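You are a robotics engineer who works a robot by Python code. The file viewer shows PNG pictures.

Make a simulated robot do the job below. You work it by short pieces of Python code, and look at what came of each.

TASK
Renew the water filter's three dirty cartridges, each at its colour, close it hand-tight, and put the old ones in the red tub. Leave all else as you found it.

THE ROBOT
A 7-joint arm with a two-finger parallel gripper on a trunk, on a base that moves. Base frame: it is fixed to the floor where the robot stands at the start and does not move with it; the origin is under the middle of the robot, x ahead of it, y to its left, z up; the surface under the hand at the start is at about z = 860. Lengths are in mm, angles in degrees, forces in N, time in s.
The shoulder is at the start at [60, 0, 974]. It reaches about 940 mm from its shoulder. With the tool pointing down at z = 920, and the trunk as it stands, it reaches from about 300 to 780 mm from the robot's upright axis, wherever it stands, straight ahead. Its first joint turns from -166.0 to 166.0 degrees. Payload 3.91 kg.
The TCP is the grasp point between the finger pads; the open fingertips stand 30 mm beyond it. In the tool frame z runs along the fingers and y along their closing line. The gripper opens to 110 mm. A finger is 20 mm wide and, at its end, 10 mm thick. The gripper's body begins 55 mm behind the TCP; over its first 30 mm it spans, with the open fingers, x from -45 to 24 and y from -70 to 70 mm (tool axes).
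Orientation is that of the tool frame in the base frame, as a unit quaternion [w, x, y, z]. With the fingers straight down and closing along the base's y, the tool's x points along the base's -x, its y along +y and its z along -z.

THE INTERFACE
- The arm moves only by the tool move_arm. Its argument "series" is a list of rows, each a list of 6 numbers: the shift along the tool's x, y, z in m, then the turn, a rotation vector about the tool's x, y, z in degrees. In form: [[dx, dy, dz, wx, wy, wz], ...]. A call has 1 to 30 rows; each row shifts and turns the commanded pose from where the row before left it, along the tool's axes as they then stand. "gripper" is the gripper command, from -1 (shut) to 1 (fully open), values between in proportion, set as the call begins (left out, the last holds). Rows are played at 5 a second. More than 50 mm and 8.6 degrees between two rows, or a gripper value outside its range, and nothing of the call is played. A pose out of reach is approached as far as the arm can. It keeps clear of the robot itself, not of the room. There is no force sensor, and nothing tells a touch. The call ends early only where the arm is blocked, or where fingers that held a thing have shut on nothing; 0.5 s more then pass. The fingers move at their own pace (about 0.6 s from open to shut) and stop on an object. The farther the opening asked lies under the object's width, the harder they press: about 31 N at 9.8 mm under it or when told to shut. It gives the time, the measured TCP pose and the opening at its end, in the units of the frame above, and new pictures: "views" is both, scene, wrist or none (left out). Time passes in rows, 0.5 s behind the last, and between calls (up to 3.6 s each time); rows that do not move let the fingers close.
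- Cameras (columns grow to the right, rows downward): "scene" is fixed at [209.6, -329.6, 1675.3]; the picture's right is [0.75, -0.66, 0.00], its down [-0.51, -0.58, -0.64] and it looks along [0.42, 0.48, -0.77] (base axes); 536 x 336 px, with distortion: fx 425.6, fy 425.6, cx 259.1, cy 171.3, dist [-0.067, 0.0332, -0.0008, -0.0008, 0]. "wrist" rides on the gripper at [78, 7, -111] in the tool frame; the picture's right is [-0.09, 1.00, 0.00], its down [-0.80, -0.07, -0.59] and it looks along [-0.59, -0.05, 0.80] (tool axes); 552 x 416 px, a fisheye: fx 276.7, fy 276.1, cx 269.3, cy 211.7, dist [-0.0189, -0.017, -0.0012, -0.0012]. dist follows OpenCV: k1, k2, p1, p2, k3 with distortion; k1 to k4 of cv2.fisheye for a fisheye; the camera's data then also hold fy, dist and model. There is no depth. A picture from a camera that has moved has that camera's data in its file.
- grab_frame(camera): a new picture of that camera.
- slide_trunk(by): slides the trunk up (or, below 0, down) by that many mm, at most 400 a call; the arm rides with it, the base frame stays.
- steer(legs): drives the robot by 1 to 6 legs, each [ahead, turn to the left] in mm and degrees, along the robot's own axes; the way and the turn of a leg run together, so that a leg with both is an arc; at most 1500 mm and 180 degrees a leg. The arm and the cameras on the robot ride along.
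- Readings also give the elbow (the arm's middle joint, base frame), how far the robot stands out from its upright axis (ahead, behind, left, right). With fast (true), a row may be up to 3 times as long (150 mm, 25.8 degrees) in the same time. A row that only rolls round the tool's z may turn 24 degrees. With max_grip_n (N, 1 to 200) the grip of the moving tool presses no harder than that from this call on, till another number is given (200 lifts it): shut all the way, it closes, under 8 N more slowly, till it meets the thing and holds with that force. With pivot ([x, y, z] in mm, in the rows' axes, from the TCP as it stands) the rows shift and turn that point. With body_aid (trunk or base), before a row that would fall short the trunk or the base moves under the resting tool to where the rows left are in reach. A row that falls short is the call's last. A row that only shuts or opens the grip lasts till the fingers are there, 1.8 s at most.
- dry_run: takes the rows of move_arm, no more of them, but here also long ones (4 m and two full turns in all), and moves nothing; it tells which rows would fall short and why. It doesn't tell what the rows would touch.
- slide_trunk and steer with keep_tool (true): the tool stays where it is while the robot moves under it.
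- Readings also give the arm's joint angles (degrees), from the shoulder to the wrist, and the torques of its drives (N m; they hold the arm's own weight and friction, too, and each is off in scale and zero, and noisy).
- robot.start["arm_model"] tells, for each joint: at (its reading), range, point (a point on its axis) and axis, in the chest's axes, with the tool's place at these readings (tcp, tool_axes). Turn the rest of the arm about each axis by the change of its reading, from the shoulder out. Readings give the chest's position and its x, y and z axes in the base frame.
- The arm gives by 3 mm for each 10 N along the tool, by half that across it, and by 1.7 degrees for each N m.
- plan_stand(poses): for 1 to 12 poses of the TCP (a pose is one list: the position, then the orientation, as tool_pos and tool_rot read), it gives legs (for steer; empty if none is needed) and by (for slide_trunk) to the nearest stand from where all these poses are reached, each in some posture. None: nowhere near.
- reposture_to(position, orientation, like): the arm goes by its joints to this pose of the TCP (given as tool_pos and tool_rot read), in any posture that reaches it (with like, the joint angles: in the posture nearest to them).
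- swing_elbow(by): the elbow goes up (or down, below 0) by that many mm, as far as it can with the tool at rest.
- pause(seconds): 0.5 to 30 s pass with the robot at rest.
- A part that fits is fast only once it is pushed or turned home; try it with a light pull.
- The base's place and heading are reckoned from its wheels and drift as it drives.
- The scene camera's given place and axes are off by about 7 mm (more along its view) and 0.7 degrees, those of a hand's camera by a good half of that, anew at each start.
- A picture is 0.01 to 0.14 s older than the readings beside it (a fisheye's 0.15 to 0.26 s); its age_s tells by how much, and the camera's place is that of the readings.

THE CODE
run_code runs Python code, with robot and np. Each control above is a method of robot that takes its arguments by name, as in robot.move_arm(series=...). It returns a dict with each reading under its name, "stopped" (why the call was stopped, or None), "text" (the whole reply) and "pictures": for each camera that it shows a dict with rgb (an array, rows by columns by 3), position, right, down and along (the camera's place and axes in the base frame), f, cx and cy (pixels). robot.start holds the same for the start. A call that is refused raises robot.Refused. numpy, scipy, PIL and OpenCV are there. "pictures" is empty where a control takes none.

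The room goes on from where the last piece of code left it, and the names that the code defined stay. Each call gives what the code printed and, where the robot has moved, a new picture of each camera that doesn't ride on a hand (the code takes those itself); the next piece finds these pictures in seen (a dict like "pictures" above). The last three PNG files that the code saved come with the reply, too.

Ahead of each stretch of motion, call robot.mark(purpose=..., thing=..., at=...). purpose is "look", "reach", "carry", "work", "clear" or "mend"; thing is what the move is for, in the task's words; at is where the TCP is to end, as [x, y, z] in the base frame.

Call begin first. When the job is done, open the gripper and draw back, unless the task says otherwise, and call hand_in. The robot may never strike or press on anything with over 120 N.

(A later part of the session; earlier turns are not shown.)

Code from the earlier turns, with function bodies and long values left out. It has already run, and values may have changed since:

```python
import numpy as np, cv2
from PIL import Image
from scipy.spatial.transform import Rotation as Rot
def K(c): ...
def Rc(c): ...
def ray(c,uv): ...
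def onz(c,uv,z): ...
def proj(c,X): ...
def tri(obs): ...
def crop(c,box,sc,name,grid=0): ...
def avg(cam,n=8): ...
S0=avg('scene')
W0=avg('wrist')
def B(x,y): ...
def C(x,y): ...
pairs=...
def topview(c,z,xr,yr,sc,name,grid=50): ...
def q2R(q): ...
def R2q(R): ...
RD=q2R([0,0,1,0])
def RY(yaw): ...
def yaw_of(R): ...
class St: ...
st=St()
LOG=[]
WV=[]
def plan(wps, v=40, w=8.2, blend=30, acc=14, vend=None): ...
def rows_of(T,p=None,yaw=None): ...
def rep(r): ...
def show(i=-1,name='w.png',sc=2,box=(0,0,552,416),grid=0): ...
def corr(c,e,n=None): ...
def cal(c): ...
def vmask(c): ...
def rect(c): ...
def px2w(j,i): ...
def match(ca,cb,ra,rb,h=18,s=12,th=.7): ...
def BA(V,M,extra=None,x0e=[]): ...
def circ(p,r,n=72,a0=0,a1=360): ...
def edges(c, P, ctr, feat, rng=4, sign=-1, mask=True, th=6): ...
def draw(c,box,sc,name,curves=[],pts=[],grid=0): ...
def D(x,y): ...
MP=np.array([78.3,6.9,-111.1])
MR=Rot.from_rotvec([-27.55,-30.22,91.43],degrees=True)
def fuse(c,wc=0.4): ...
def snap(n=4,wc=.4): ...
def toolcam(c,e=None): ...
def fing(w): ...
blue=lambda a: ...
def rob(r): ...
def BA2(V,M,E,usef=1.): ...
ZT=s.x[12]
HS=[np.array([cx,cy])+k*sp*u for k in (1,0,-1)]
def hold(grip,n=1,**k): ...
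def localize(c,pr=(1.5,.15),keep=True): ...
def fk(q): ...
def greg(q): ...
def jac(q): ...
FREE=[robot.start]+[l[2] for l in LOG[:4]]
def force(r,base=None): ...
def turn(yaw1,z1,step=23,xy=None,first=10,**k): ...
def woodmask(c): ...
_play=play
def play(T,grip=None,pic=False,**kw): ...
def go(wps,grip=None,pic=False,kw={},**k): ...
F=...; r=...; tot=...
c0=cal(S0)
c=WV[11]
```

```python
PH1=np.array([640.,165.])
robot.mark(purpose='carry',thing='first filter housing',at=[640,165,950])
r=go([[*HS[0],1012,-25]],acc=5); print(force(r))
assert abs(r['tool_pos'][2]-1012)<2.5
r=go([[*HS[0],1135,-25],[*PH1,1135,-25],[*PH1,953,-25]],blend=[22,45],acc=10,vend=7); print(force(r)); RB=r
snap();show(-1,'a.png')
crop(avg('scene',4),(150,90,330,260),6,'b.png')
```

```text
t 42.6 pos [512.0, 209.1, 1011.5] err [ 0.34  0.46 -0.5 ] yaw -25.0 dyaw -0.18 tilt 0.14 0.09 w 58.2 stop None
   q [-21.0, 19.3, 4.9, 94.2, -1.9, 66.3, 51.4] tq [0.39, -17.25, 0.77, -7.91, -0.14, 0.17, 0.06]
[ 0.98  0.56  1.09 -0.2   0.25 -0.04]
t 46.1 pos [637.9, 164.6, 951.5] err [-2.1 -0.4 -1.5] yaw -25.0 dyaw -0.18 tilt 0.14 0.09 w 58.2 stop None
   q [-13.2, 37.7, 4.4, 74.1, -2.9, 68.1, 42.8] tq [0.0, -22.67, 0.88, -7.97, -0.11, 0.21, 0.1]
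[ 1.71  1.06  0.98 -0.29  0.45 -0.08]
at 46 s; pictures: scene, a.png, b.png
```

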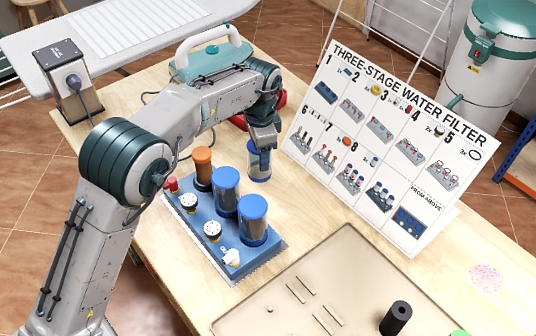

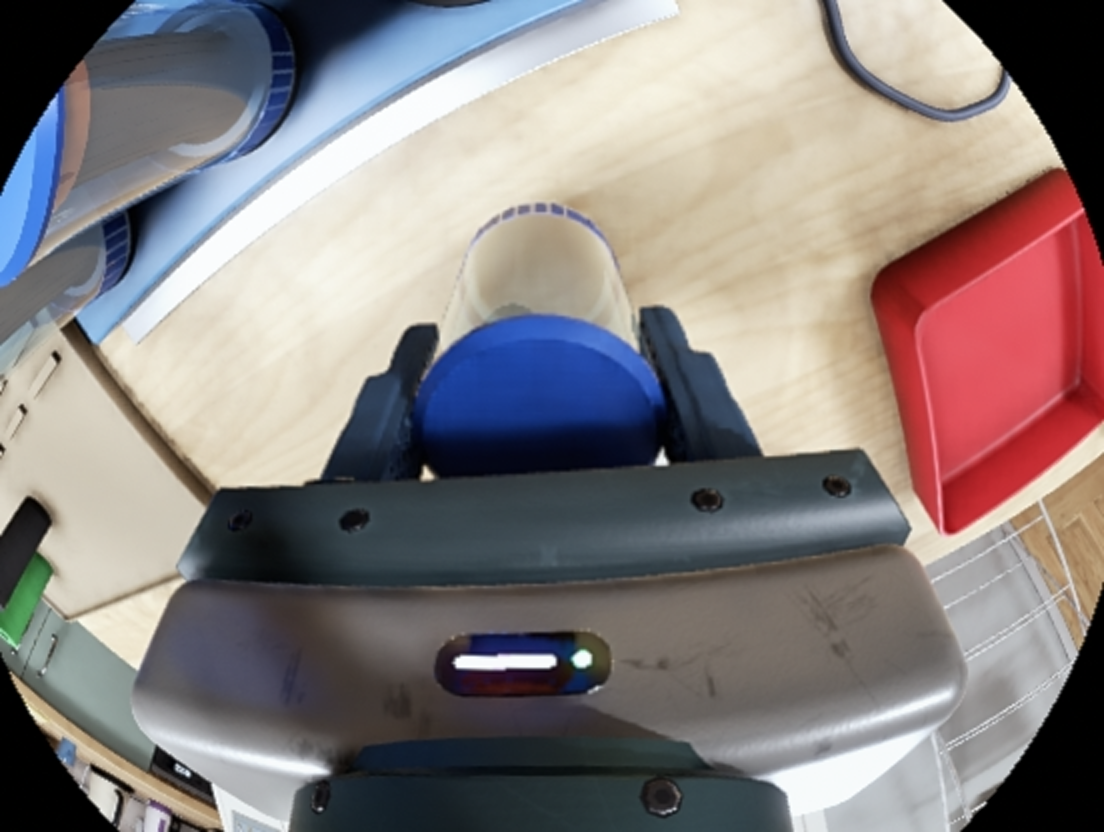

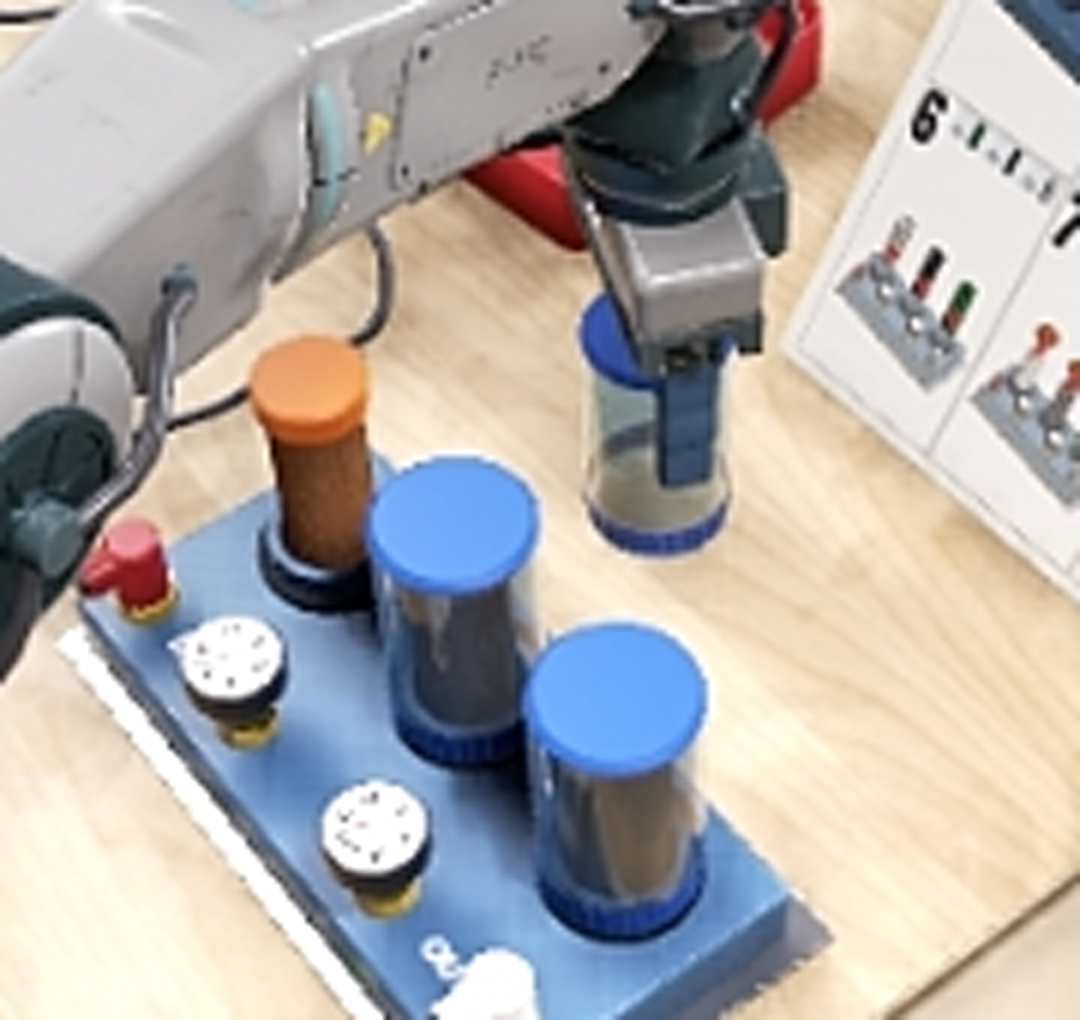

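```python
def touch(zmin,base,thr=3.,step=3.,xy=None):
    while True:
        z=max(st.p[2]-step,zmin); p=st.p[:2] if xy is None else xy
        r=play([[*p,z,st.yaw]]); F=force(r,base); print('   F',F)
        if F[2]<-thr or z<=zmin: return r,F
r,F=touch(943,RB,step=3.5)
Sx=avg('scene',4)
draw(Sx,(180,135,225,200),16,'b.png',[circ([*HS[0],z],r) for z,r in ((996,20),(982,21),(908,25))])
```

```text
t 46.6 pos [638.7, 165.0, 948.4] err [-1.3  0.  -1.1] yaw -25.0 dyaw -0.18 tilt 0.00 0.00 w 58.2 stop None
   q [-13.2, 37.9, 4.4, 74.3, -2.9, 67.8, 42.9] tq [0.05, -23.18, 0.82, -7.81, -0.14, 0.03, 0.09]
   F [-2.12 -0.73 -0.23  0.17 -0.61  0.01]
t 47.0 pos [638.5, 163.7, 946.6] err [-1.5 -1.3  0.6] yaw -25.0 dyaw -0.18 tilt 0.14 0.09 w 58.2 stop None
   q [-13.2, 38.0, 4.3, 74.6, -2.9, 67.4, 42.9] tq [0.08, -22.35, 0.6, -7.21, -0.17, 0.07, 0.06]
   F [-2.49 -1.05 -1.7   0.2  -0.65  0.04]
t 47.3 pos [638.5, 163.7, 946.6] err [-1.5 -1.3  3.6] yaw -25.0 dyaw -0.18 tilt 0.14 0.09 w 58.2 stop None
   q [-13.2, 38.1, 4.3, 74.5, -2.9, 67.4, 42.9] tq [0.78, -18.31, 0.18, -6.24, -0.35, -0.28, 0.06]
   F [ 3.03 -0.53 -7.38  0.03  0.08  0.04]
at 47 s; pictures: scene, b.png
```

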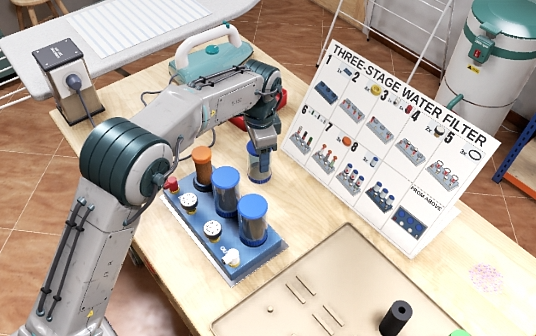

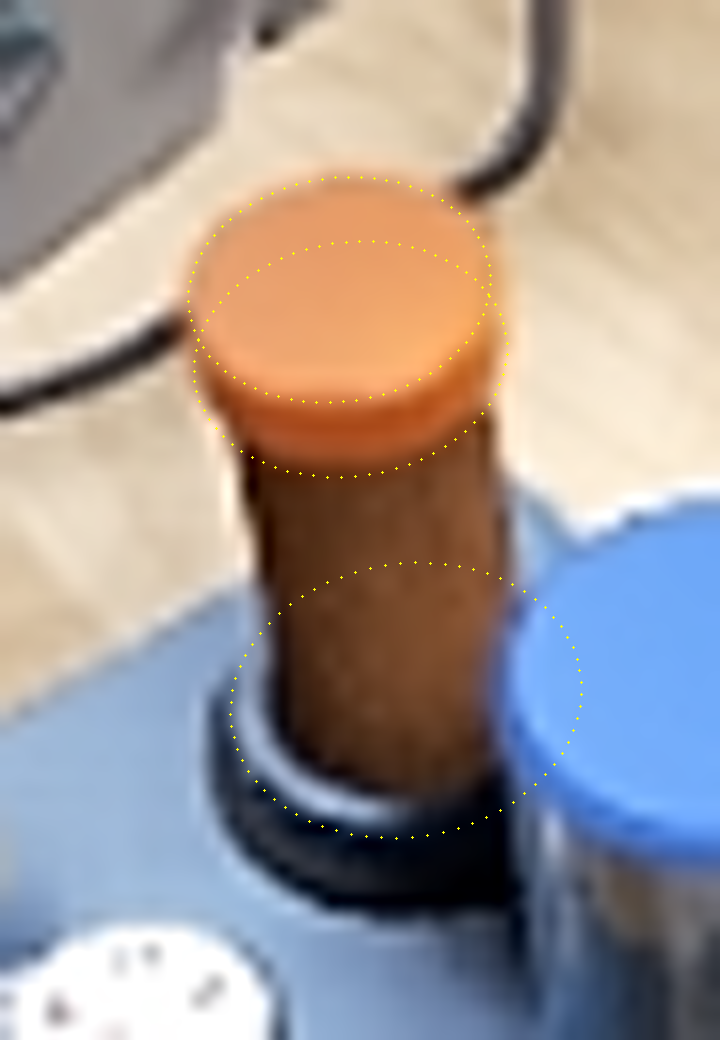

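```python
robot.mark(purpose='clear',thing='first filter housing',at=[640,165,1040])
hold(74)
robot.mark(purpose='reach',thing='orange cap of the first cartridge',at=[*map(float,HS[0]),1016])
r=go([[*PH1,1062,-25],[*HS[0],1062,-3],[*HS[0],1045,-3]],blend=[40,14],pic=True); FREE.append(r)
localize(WV[-1])
show(-1,'a.png')
draw(WV[-1],(210,70,330,210),8,'b.png',[circ([*HS[0],z],r) for z,r in ((997,20),(984,20),(908,25))])
```

```text
t 48.0 pos [639.4, 165.0, 942.9] err [-0.6  0.  -0.1] yaw -25.0 dyaw -0.18 tilt 0.14 0.09 w 74.3 stop None
   q [-13.2, 38.2, 4.3, 74.8, -3.0, 67.0, 42.9] tq [0.42, -22.93, 1.03, -7.4, -0.1, 0.05, 0.03]
t 50.3 pos [511.7, 207.9, 1044.3] err [ 0.04 -0.74 -0.7 ] yaw -3.0 dyaw -0.21 tilt 0.11 -0.23 w 74.3 stop None
   q [-16.9, 18.1, 10.1, 90.3, -3.6, 71.9, 30.9] tq [0.63, -16.86, 0.9, -7.71, -0.04, 0.22, 0.01]
n 59 tcp [ 511.21  206.2  1044.46] cmd [ 511.66  208.64 1045.  ] yaw -3.0 rot [-0.09 -0.02  0.02]
at 51 s; pictures: scene, a.png, b.png
```

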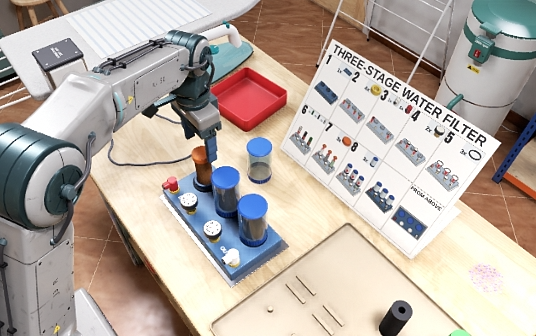

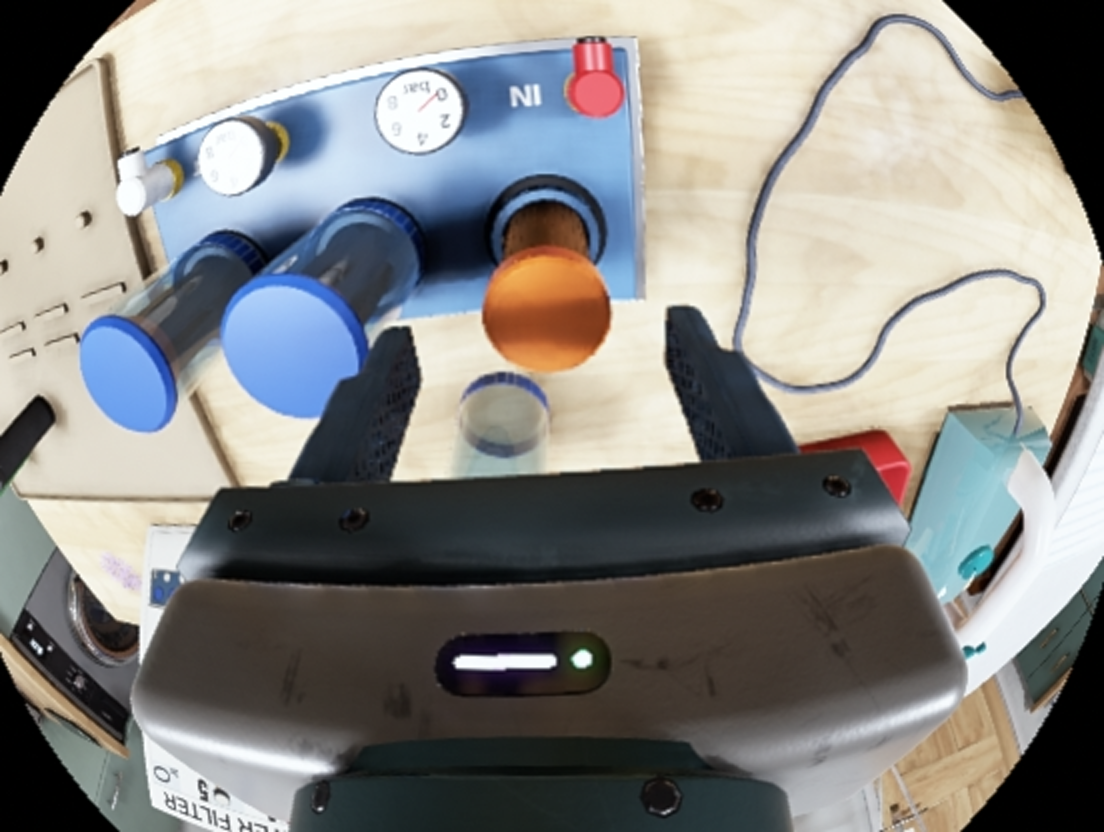

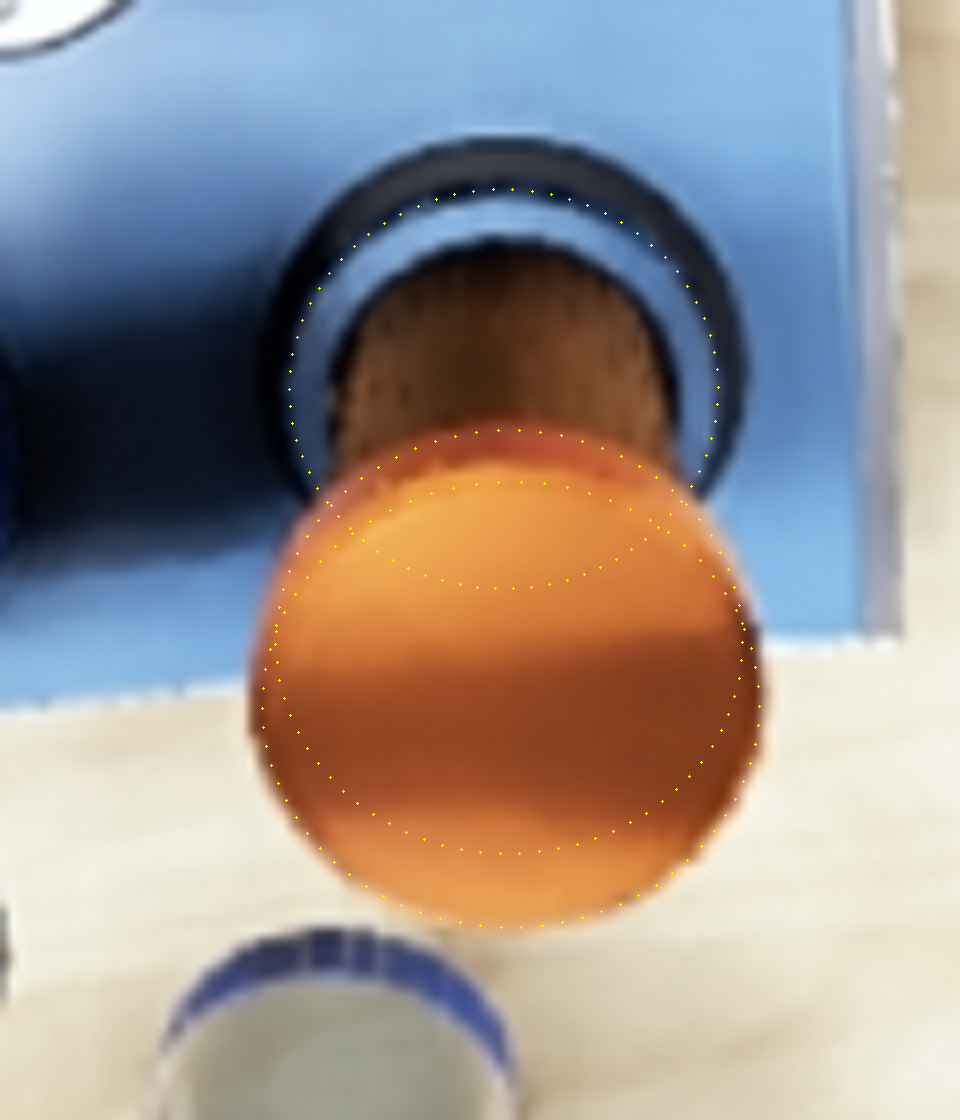

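```python
go([[*HS[0],1016.5,-3]],grip=58,acc=8)
r0=hold(0,pic=True); CAPG=WV[-1]
robot.mark(purpose='work',thing='orange cap (pull off)',at=[*map(float,HS[0]),1045])
r=go([[*HS[0],1021,-3]],acc=2.5); print(force(r,r0))
r=go([[*HS[0],1026,-3]],acc=2.5); F=force(r,r0); print(F)
if F[2]<12:
    r=go([[*HS[0],1050,-3]],acc=7,pic=True); print(force(r,r0))
show(-1,'a.png')
crop(avg('scene',4),(160,100,260,210),10,'b.png')
```

```text
t 51.8 pos [511.4, 209.0, 1014.6] err [-0.26  0.36 -1.9 ] yaw -3.0 dyaw -0.09 tilt -0.01 -0.34 w 58.5 stop None
   q [-17.1, 19.2, 10.0, 93.7, -3.9, 67.5, 31.3] tq [0.16, -17.14, 1.05, -7.41, -0.15, 0.08, 0.07]
t 52.9 pos [511.7, 208.6, 1014.8] err [ 0.04 -0.04 -1.7 ] yaw -3.0 dyaw -0.21 tilt 0.23 -0.01 w 42.2 stop None
   q [-16.9, 19.1, 10.0, 93.8, -3.6, 67.3, 31.0] tq [0.55, -17.36, 1.03, -7.3, -0.1, 0.13, 0.02]
t 53.6 pos [511.6, 208.3, 1019.8] err [-0.06 -0.34 -1.2 ] yaw -3.0 dyaw -0.21 tilt 0.23 -0.01 w 42.2 stop None
   q [-16.9, 19.0, 10.0, 93.3, -3.5, 68.0, 30.9] tq [0.19, -17.22, 1.04, -7.91, -0.1, 0.21, 0.04]
[ 2.13  1.54  1.19 -0.36  0.5  -0.02]
t 54.3 pos [510.8, 208.6, 1025.4] err [-0.86 -0.04 -0.6 ] yaw -3.0 dyaw -0.21 tilt 0.23 -0.01 w 42.2 stop None
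   q [-16.9, 18.8, 10.0, 92.6, -3.5, 68.9, 30.9] tq [0.19, -16.76, 1.01, -7.9, -0.12, 0.17, 0.05]
[ 2.92  1.93  0.73 -0.45  0.61 -0.03]
t 55.3 pos [511.1, 208.3, 1050.0] err [-0.56 -0.34  0.  ] yaw -3.0 dyaw -0.21 tilt 0.23 -0.01 w 42.2 stop None
   q [-16.9, 18.0, 10.1, 89.7, -3.3, 72.5, 30.8] tq [-0.18, -16.69, 1.04, -8.1, -0.15, 0.22, 0.1]
[ 2.96  2.65  1.3  -0.65  0.64 -0.08]
at 56 s; pictures: scene, a.png, b.png
```

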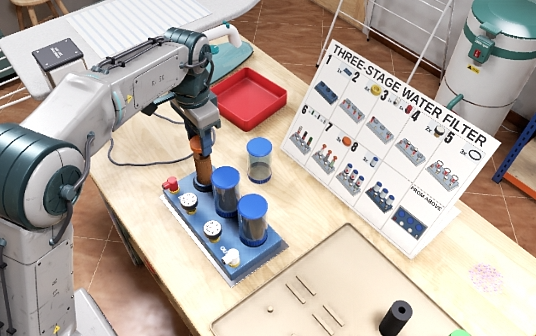

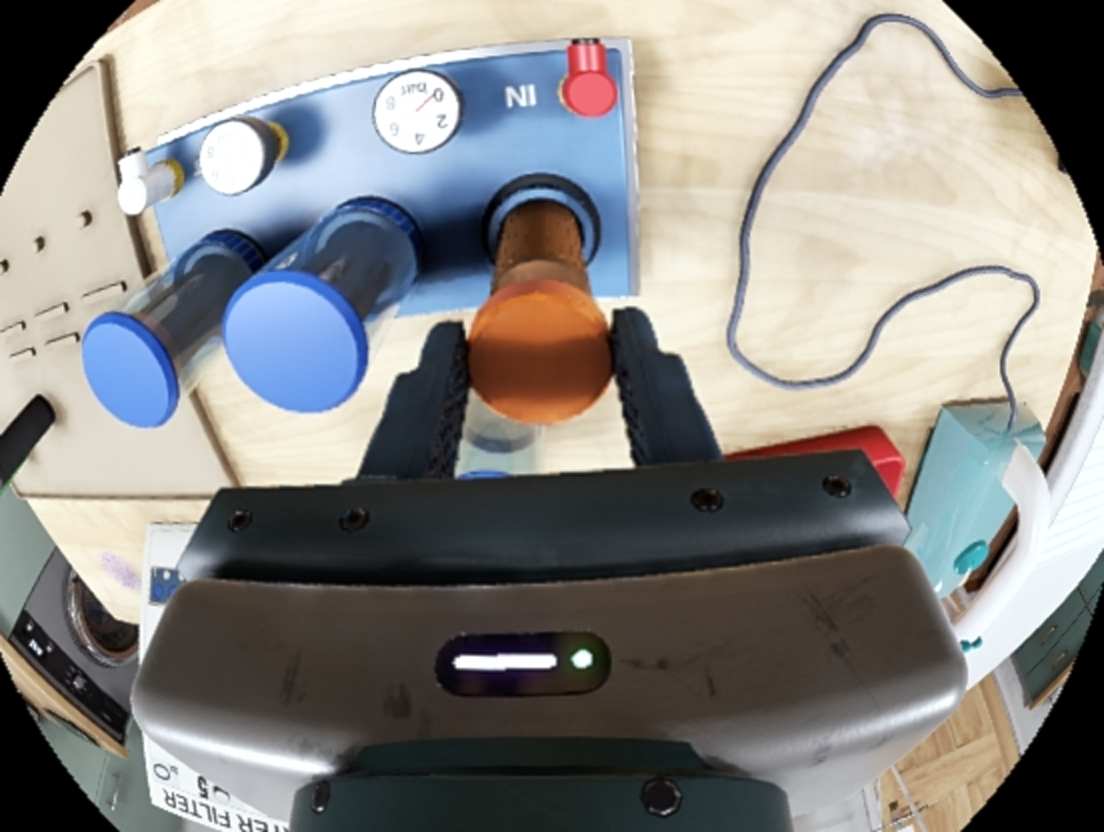

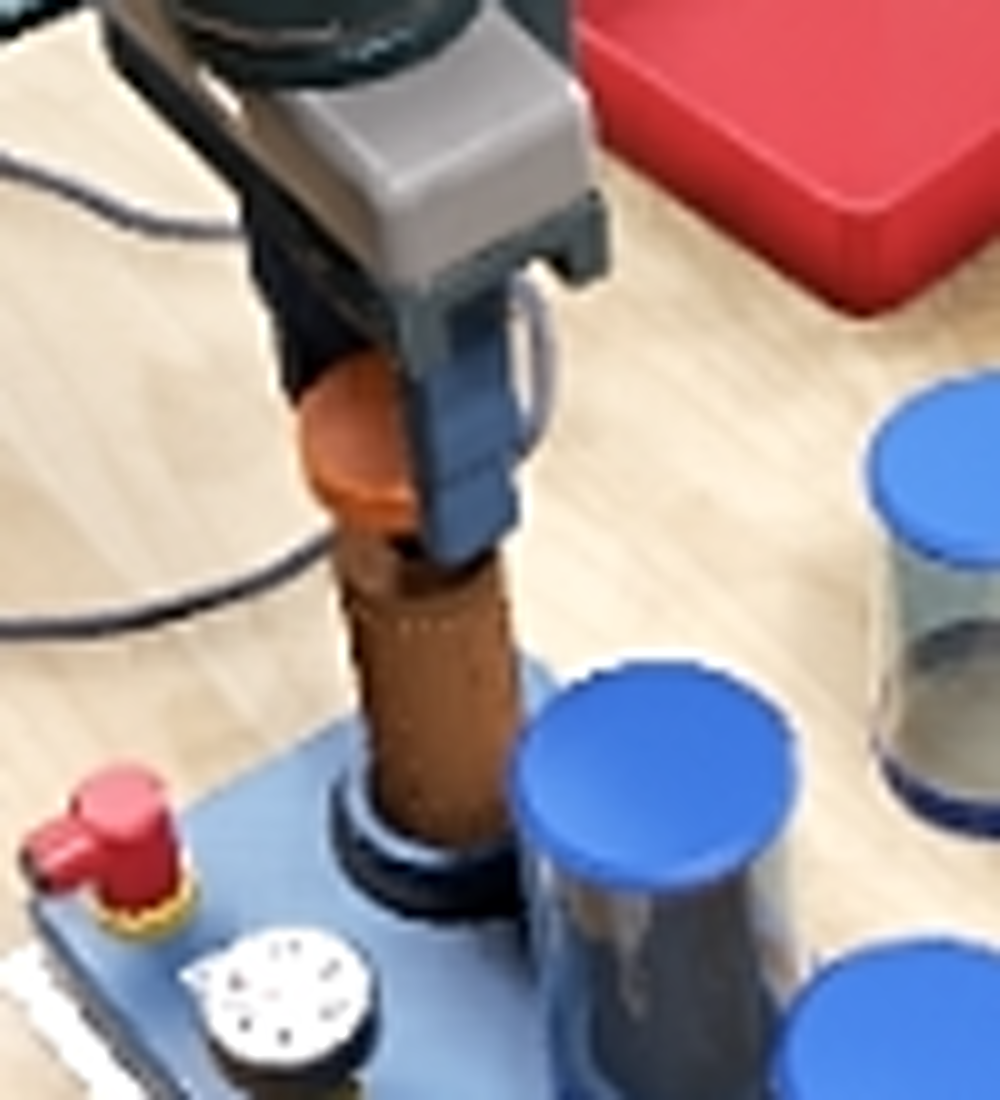

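```python
PC1=np.array([388.,322.])
robot.mark(purpose='carry',thing='orange cap',at=[388,322,890])
r0=go([[*PC1,1040,-3],[*PC1,893.5,-3]],blend=70,vend=7); print(force(r0))
r,F=touch(885,r0,thr=2.5,step=2.5)
snap();show(-1,'a.png')
```

```text
t 58.4 pos [387.3, 322.1, 891.9] err [-0.7  0.1 -1.6] yaw -3.0 dyaw -0.21 tilt 0.23 -0.01 w 42.2 stop None
   q [-32.7, 23.0, 14.6, 111.0, -7.8, 46.9, 54.8] tq [-0.07, -16.81, 1.3, -6.28, -0.21, 0.06, 0.1]
[-0.54  0.72 -0.31 -0.3  -0.33 -0.08]
t 58.8 pos [387.2, 324.1, 890.2] err [-0.8  2.1 -0.8] yaw -3.0 dyaw -0.21 tilt 0.23 -0.01 w 42.2 stop None
   q [-32.7, 23.1, 14.6, 111.1, -7.9, 46.7, 54.8] tq [0.29, -16.4, 1.18, -6.37, -0.21, 0.04, 0.03]
   F [ 1.3   0.23 -0.56  0.01  0.31  0.07]
t 59.2 pos [387.9, 323.0, 890.1] err [-0.1  1.   1.6] yaw -3.0 dyaw -0.21 tilt 0.23 -0.01 w 42.2 stop None
   q [-32.7, 23.3, 14.6, 111.1, -7.9, 46.5, 54.8] tq [-0.02, -13.36, 0.8, -4.89, -0.18, 0.01, 0.02]
   F [ 2.21  1.46 -7.12 -0.19  0.5   0.08]
at 59 s; pictures: scene, a.png
```

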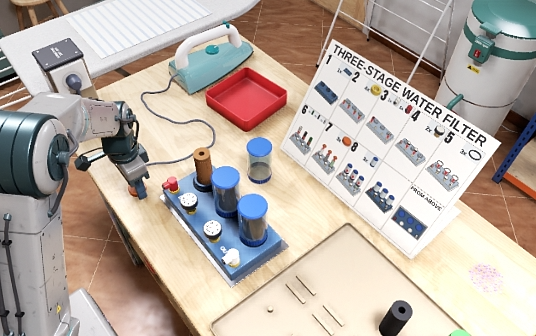

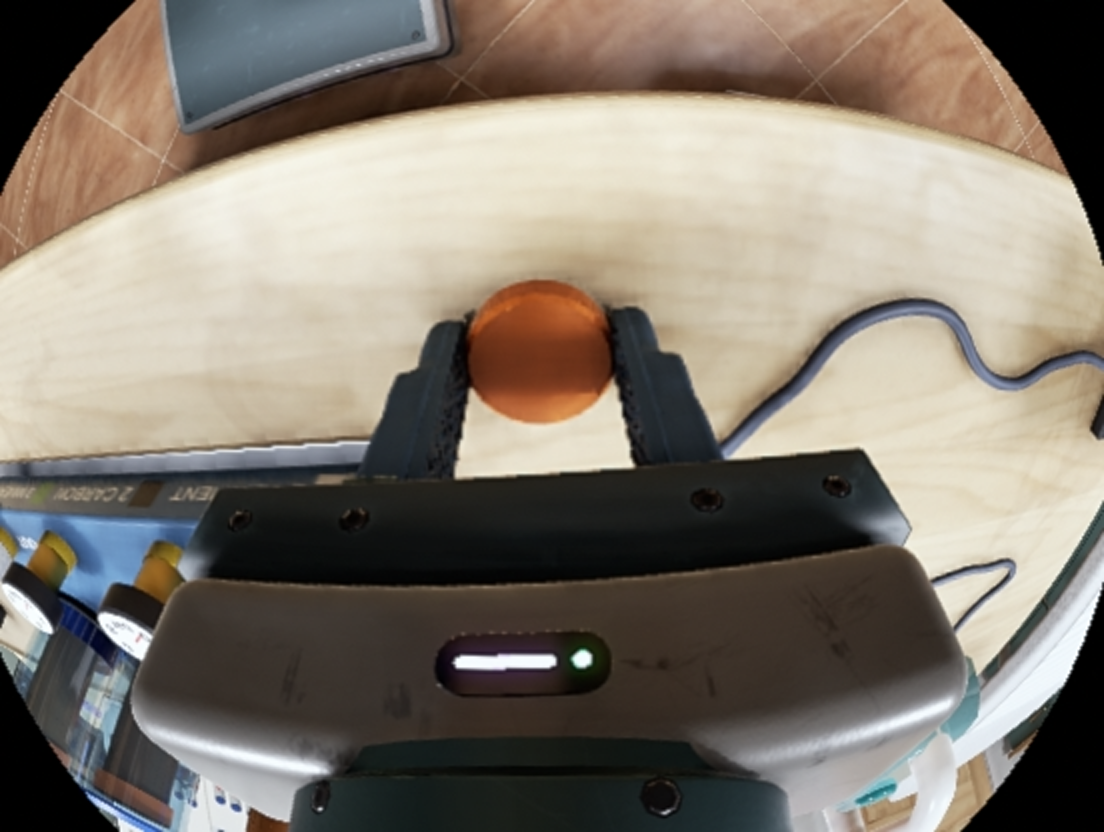

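```python
Sx=avg('scene',4)
draw(Sx,(180,135,225,200),14,'a.png',[circ([*HS[0],z],r) for z,r in ((992,17.5),(992,6),(906,25))])
a=crop(S0,(200,60,295,138),9,None,10); b=crop(WV[1],(420,90,530,215),6,None,10)
Image.fromarray(np.hstack([np.pad(a,((0,b.shape[0]-a.shape[0]),(0,0),(0,0))),b])).save('b.png')
st.pitch=0.
def RP(yaw,pitch): return Rot.from_euler('z',yaw,degrees=True)*Rot.from_euler('y',-pitch,degrees=True)*RD
def plan(wps,v=42,w=8.2,blend=30,acc=14,vend=None,start=None):
    P=[np.r_[st.p,st.yaw,st.pitch] if start is None else np.array(start,float)]+[np.r_[x,0][:5].astype(float) for x in wps]
    def ln(d): return max(np.linalg.norm(d[:3]),np.linalg.norm(d[3:])*v/w)
    pts=[P[0]]
    for i in range(1,len(P)-1):
        a,b,c=P[i-1],P[i],P[i+1]; la,lc=ln(b-a),ln(c-b)
        bl=blend[i-1] if np.ndim(blend) else blend
        ra=min(bl,la*(0.5 if i>1 else .9)); rc=min(bl,lc*(0.5 if i<len(P)-2 else .9))
        A=b+(a-b)*ra/max(la,1e-9); Cc=b+(c-b)*rc/max(lc,1e-9)
        for t in np.linspace(0,1,12): pts.append((1-t)**2*A+2*t*(1-t)*b+t*t*Cc)
    pts.append(P[-1]); pts=np.array(pts)
    s=np.r_[0,np.cumsum([ln(d) for d in np.diff(pts,axis=0)])]; L=s[-1]; a2=vend or acc; n=1
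    while True:
        k=np.arange(n); sp=np.minimum(np.minimum((k+1)*acc,(n-k)*a2),v)
        if sp.sum()>=L-1e-9: break
        n+=1
    ss=np.cumsum(sp)/sp.sum()*L
    return np.stack([np.interp(ss,s,pts[:,j]) for j in range(5)],1)
def rows_of(T,start=None):
    a=np.r_[st.p,st.yaw,st.pitch] if start is None else np.array(start,float); rows=[]
    for t in T:
        t=np.r_[t,0][:5].astype(float); Ra=RP(a[3],a[4])
        d=Ra.inv().apply(t[:3]-a[:3])/1000
        w=np.array([0,0,-(t[3]-a[3])]) if (a[4]==0 and t[4]==0) else (Ra.inv()*RP(t[3],t[4])).as_rotvec(degrees=True)
        x=np.r_[d,w]; x[np.abs(x)<1e-9]=0; rows.append([float(e) for e in x]); a=t
    return rows
def rep(r):
    e=(q2R(r['tool_rot'])*RP(st.yaw,st.pitch).inv()).as_rotvec(degrees=True)
    print('t',r['time_s'],'pos',r['tool_pos'],'err',np.array(r['tool_pos'])-st.p,'yaw %.0f pitch %.0f'%(st.yaw,st.pitch),'rerr',e,'w',r['gripper_width'],'stop',r['stopped'])
    print('   q',r['joint angles'],'tq',r['joint torques'],'F',force(r)[:3].round(1))
def play(T,grip=None,pic=False,quiet=False,**kw):
    T=np.array([np.r_[t,0][:5] for t in T],float)
    for Ti in np.array_split(T,(len(T)+29)//30):
        a=dict(series=rows_of(Ti),**kw)
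        if grip is not None: a['gripper']=float(np.clip(grip/55-1,-1,1))
        r=robot.move_arm(**a); st.last=r
        st.p=Ti[-1,:3].copy(); st.yaw=float(Ti[-1,3]); st.pitch=float(Ti[-1,4])
        LOG.append((st.p.copy(),st.yaw,{k:v for k,v in r.items() if k!='pictures'}))
        if not quiet: rep(r)
        if r['stopped']: print(r['text']); raise RuntimeError('stopped: '+str(r['stopped']))
    if pic:
        if len(T)>1: st.last=robot.pause(seconds=.5)
        snap()
    return r
def hold(grip,n=1,**k): return play([np.r_[st.p,st.yaw,st.pitch]]*n,grip,**k)
def snap(n=4,wc=.4):
    c=avg('wrist',n); c['tp']=np.array(st.last['tool_pos']); c['tq']=st.last['tool_rot']; c['cp']=st.p.copy(); c['cyaw']=st.yaw; c['cpitch']=st.pitch; c['w']=st.last['gripper_width']
    WV.append(fuse(c,wc)); return c
def fuse(c,wc=0.4):
    if 'raw' not in c: c['raw']=(np.array(c['position']),Rc(c))
    Rcam=Rot.from_matrix(c['raw'][1])*MR.inv(); Rt=q2R(c['tq']); Rk=RP(c['cyaw'],c.get('cpitch',0))
    w=[(1-wc)/2,(1-wc)/2,wc]; R=Rot.concatenate([Rcam,Rt,Rk]).mean(weights=w)
    p=w[0]*(c['raw'][0]-R.apply(MP))+w[1]*c['tp']+w[2]*c['cp']
    c['fp']=p; c['fR']=R; c['position']=p+R.apply(MP); c['right'],c['down'],c['along']=(R*MR).as_matrix().T
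    return c
def dry(wps): print(robot.dry_run(series=rows_of(wps))['text'])
print(st.last['chest position'],st.last['trunk travel left (down, up)'],st.last['robot x, y, heading'])
pre=[[388,322,1060,-3,0],[530,208,1040,-3,-20],[516,208,990,-3,-20],[516,208,1070,-3,-20]]
for y in (425,345):
  for yw in (5,20):
    dry(pre+[[640,330,1040,yw,20],[725,y,980,yw,45],[735,y,918,yw,45]])
```

```text
[-1.1, -0.1, 973.7] [-419.0, 191.0] [-3.3, 0.5, 0.0]
every row is in reach
every row is in reach
every row is in reach
every row is in reach
at 59 s; pictures: scene, a.png, b.png
```

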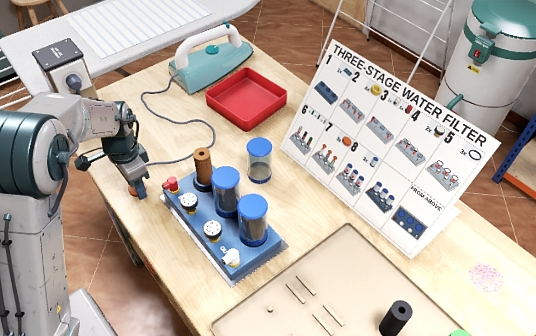

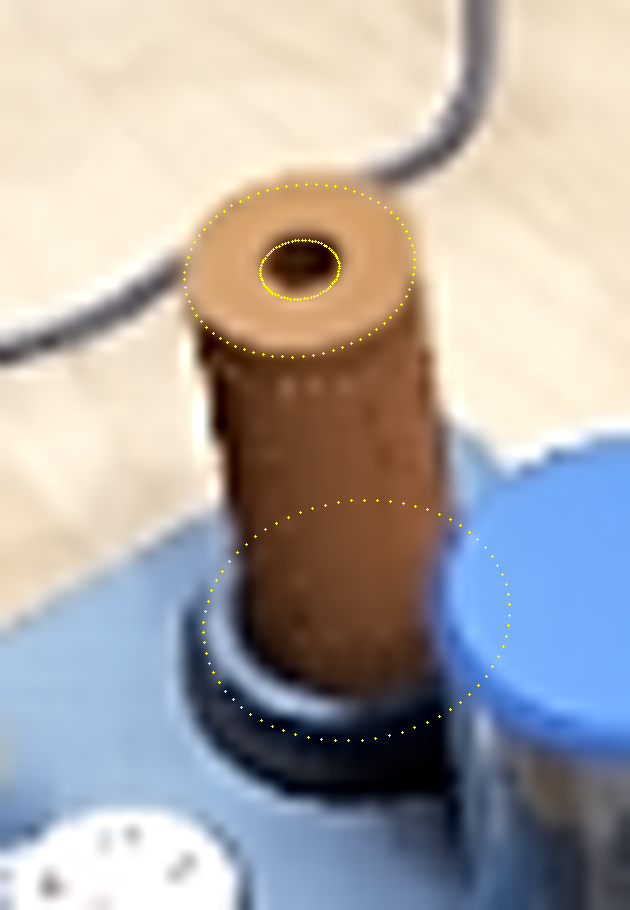

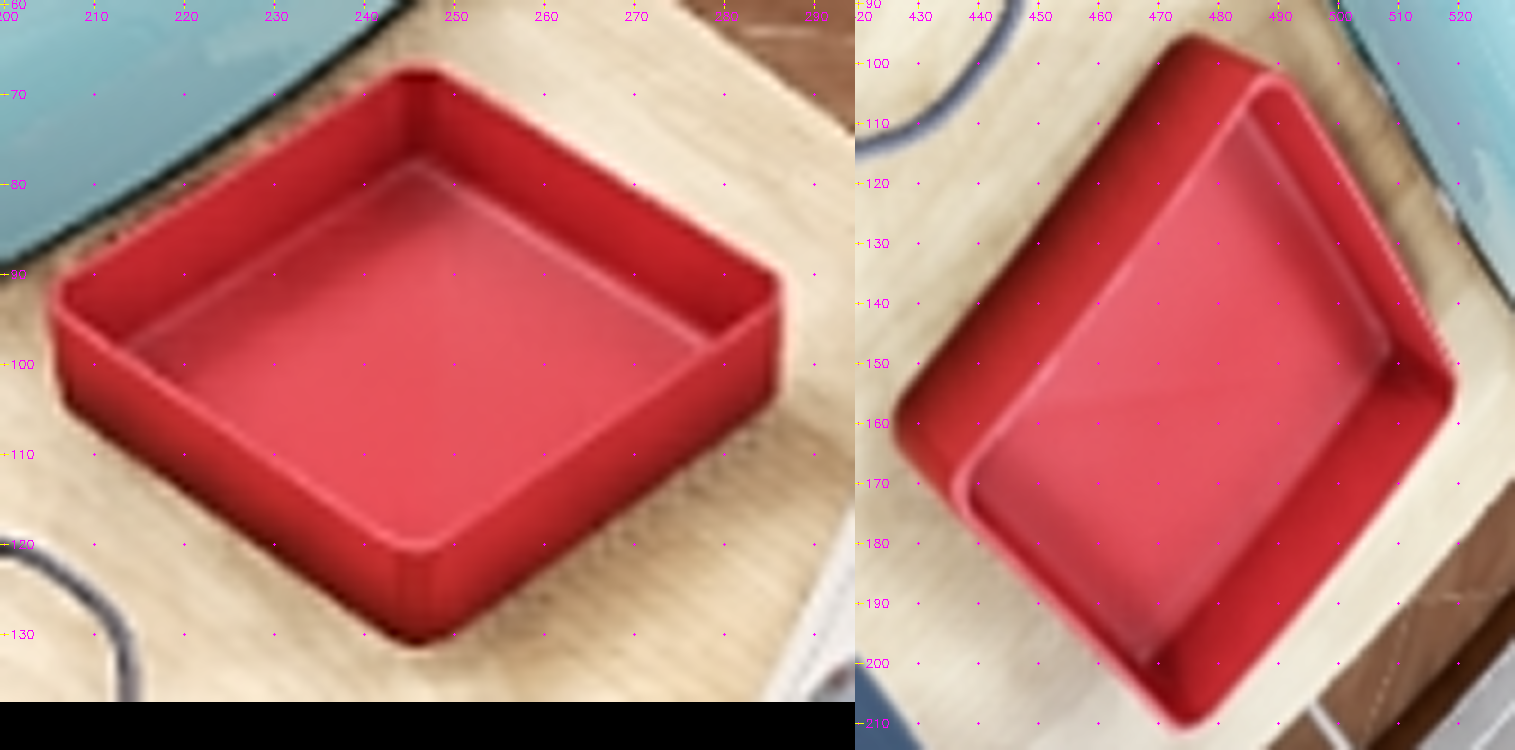

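```python
TUB=np.array([tri([(cal(S0),a),(cal(WV[1]),b)])[0] for a,b in [((245.5,120),(437,171)),((205.7,92.5),(489,102.5)),((246,66.5),(519.5,154)),((286.3,91),(474.5,211))]])
print(TUB,TUB.mean(0),np.linalg.norm(TUB-np.roll(TUB,1,0),axis=1))
d=TUB[3]-TUB[0]+TUB[2]-TUB[1]; print(np.degrees(np.arctan2(d[1],d[0])))
print('iron',[onz(cal(S0),uv,ZT) for uv in [(572/3,284/3),(700/3,215/3)]])
print('board top', tri([(cal(S0),(333,39))]+[(dict(cal(S0),position=np.array([735.,195,859]),right=np.array([0,-1.,0]),down=np.array([.94,0,-.34])*-1,along=np.array([.34,0,.94])),(259.1,171.3))]))
```

```text
[[707.67 296.09 902.27]
 [697.13 453.1  900.8 ]
 [855.52 467.96 899.35]
 [863.98 306.98 902.49]] [781.08 381.03 901.23] [156.69 157.37 159.09 161.23]
4.676517304553495
iron [array([685.59, 517.02, 858.62]), array([845.15, 516.98, 858.62])]
board top (array([ 847.55,  181.51, 1145.42]), [array([-6.9, -2.5]), array([ 18.7, -11.6])])
at 59 s; pictures: none, as the robot has not moved
```

```python
def gpose(g,yaw,pitch,d):
    return [*(np.array(g,float)-d*RP(yaw,pitch).apply([0,0,1])),yaw,pitch]
robot.mark(purpose='clear',thing='orange cap',at=[388,322,950])
hold(56)
g=gpose([*HS[0],978],-3,-20,15)
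robot.mark(purpose='reach',thing='first dirty cartridge',at=[float(x) for x in g[:3]])
r=go([[*PC1,1055,-3,-5],[g[0]+6,g[1],1062,-3,-20],g],blend=[80,35],vend=9,pic=True); FREE.append(r)
show(-1,'a.png')
draw(WV[-1],(200,90,340,250),7,'b.png',[circ([*HS[0],z],r) for z,r in ((993,18),(993,6),(906,25))])
```

```text
t 59.8 pos [385.2, 324.3, 889.4] err [-2.8  2.3  0.9] yaw -3 pitch 0 rerr [-0.   -0.11 -0.21] w 56.0 stop None
   q [-32.7, 23.2, 14.6, 111.2, -7.8, 46.6, 54.7] tq [1.14, -14.21, 0.84, -5.58, -0.35, -0.19, 0.08] F [ 2.6  1.2 -5.9]
t 62.7 pos [514.5, 208.4, 991.7] err [-2.28  0.03 -0.4 ] yaw -3 pitch -20 rerr [-0.2  -0.07 -0.11] w 55.8 stop None
   q [-13.9, 30.9, 11.1, 81.8, 3.2, 85.6, 26.7] tq [0.45, -20.27, 1.52, -6.95, -0.01, 0.37, 0.03] F [-1.3 -0.4 -0.5]
at 63 s; pictures: scene, a.png, b.png
```

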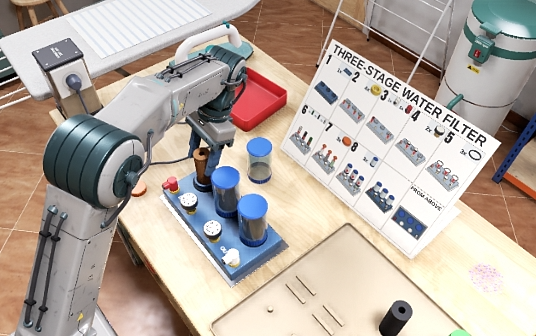

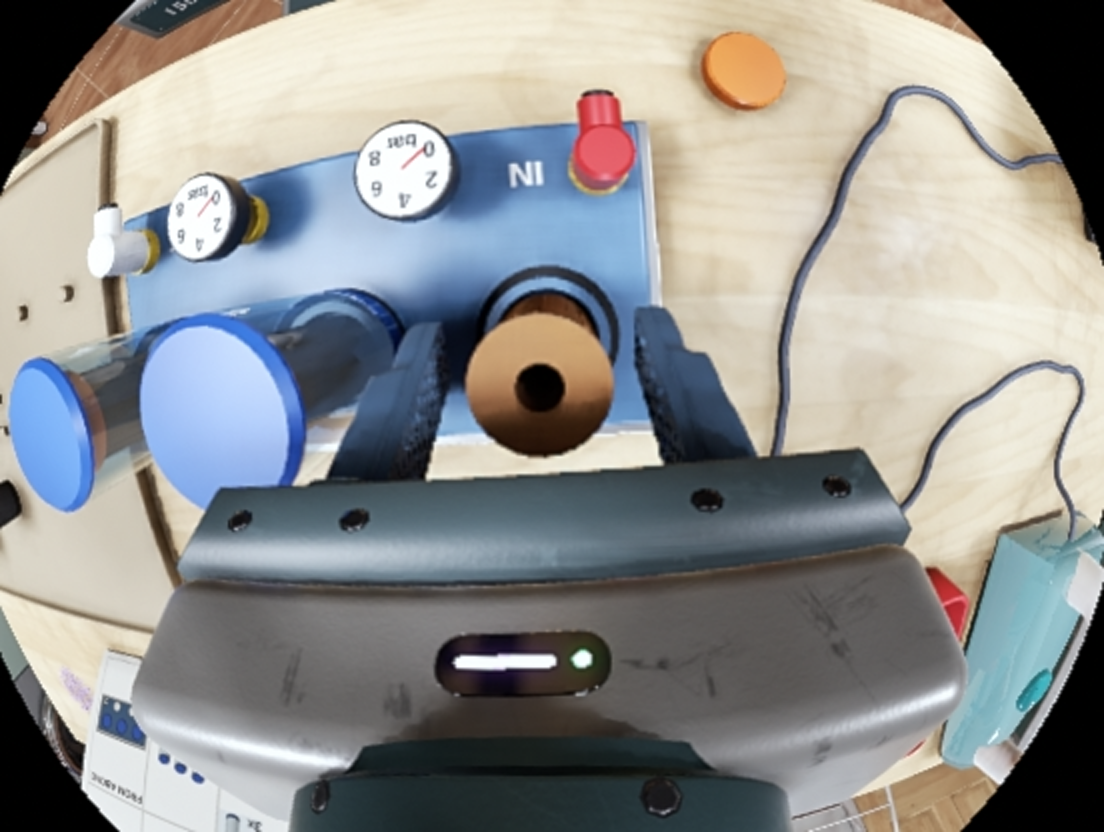

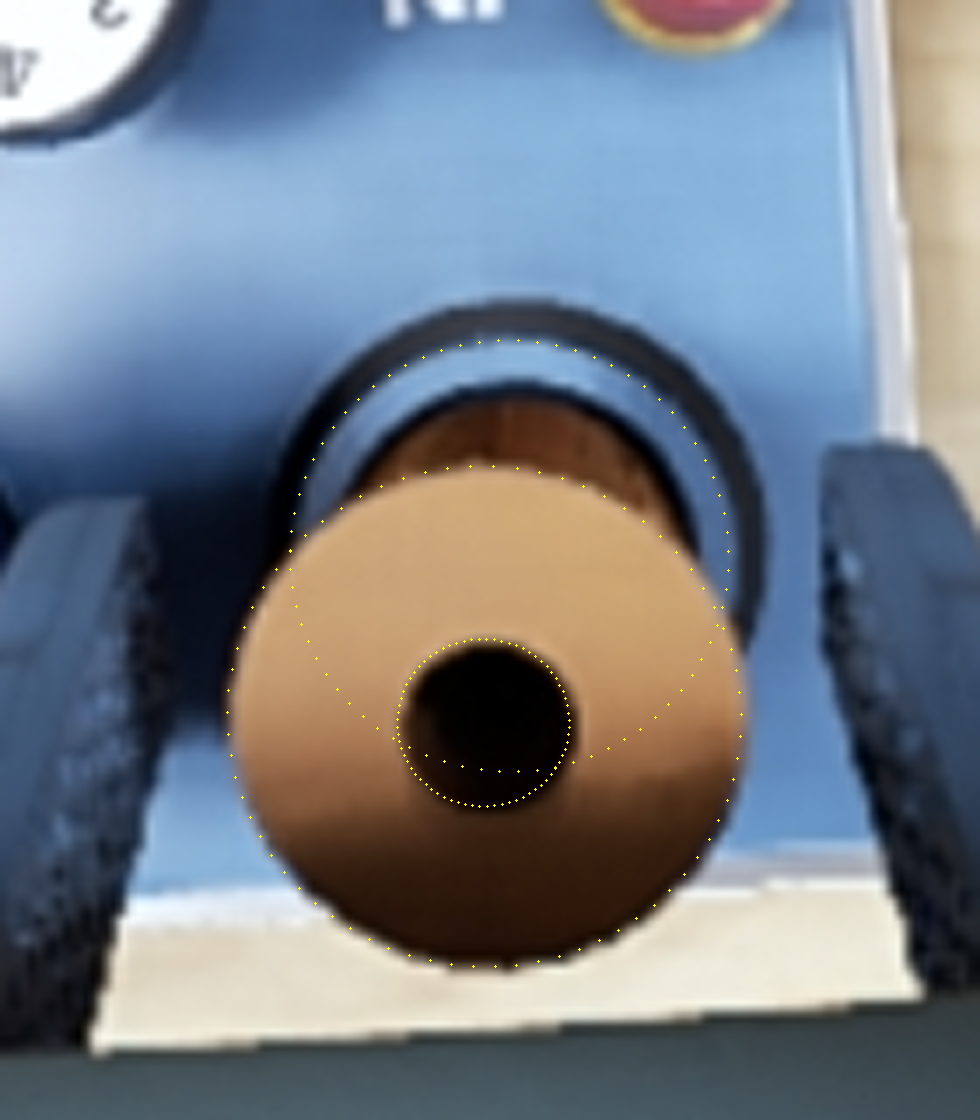

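```python
r0=hold(0)
robot.mark(purpose='work',thing='first dirty cartridge (pull out)',at=[float(g[0]),float(g[1]),1040])
r=go([[g[0],g[1],g[2]+6,-3,-20]],acc=3); F=force(r,r0); print(F)
if F[2]<6:
    r=go([[g[0],g[1],g[2]+45,-3,-20]],acc=7); print(force(r,r0))
snap();show(-1,'a.png')
crop(avg('scene',4),(160,100,260,210),10,'b.png')
```

```text
t 64.2 pos [514.8, 208.3, 991.4] err [-1.98 -0.07 -0.7 ] yaw -3 pitch -20 rerr [-0.22 -0.18 -0.22] w 35.2 stop None
   q [-13.9, 30.9, 11.1, 81.8, 3.2, 85.5, 26.8] tq [0.11, -20.18, 1.61, -7.26, 0.07, 0.4, 0.05] F [0.4 0.7 0.1]
t 64.9 pos [515.1, 209.1, 997.5] err [-1.68  0.73 -0.6 ] yaw -3 pitch -20 rerr [-0.22 -0.18 -0.22] w 35.2 stop None
   q [-13.9, 30.7, 11.1, 81.1, 3.2, 86.5, 26.9] tq [0.04, -20.45, 1.46, -7.53, 0.06, 0.56, 0.08] F [0.9 0.9 1.1]
[ 0.51  0.16  1.01 -0.12  0.17  0.01]
t 66.1 pos [516.1, 208.2, 1038.2] err [-0.68 -0.17  1.1 ] yaw -3 pitch -20 rerr [-0.22 -0.18 -0.22] w 35.2 stop None
   q [-14.0, 29.2, 11.2, 76.9, 3.5, 92.1, 27.4] tq [0.53, -20.25, 1.35, -7.35, 0.11, 0.45, 0.02] F [-0.7 -0.6  0.2]
[-1.2  -1.28  0.07  0.27 -0.17 -0.07]
at 66 s; pictures: scene, a.png, b.png
```

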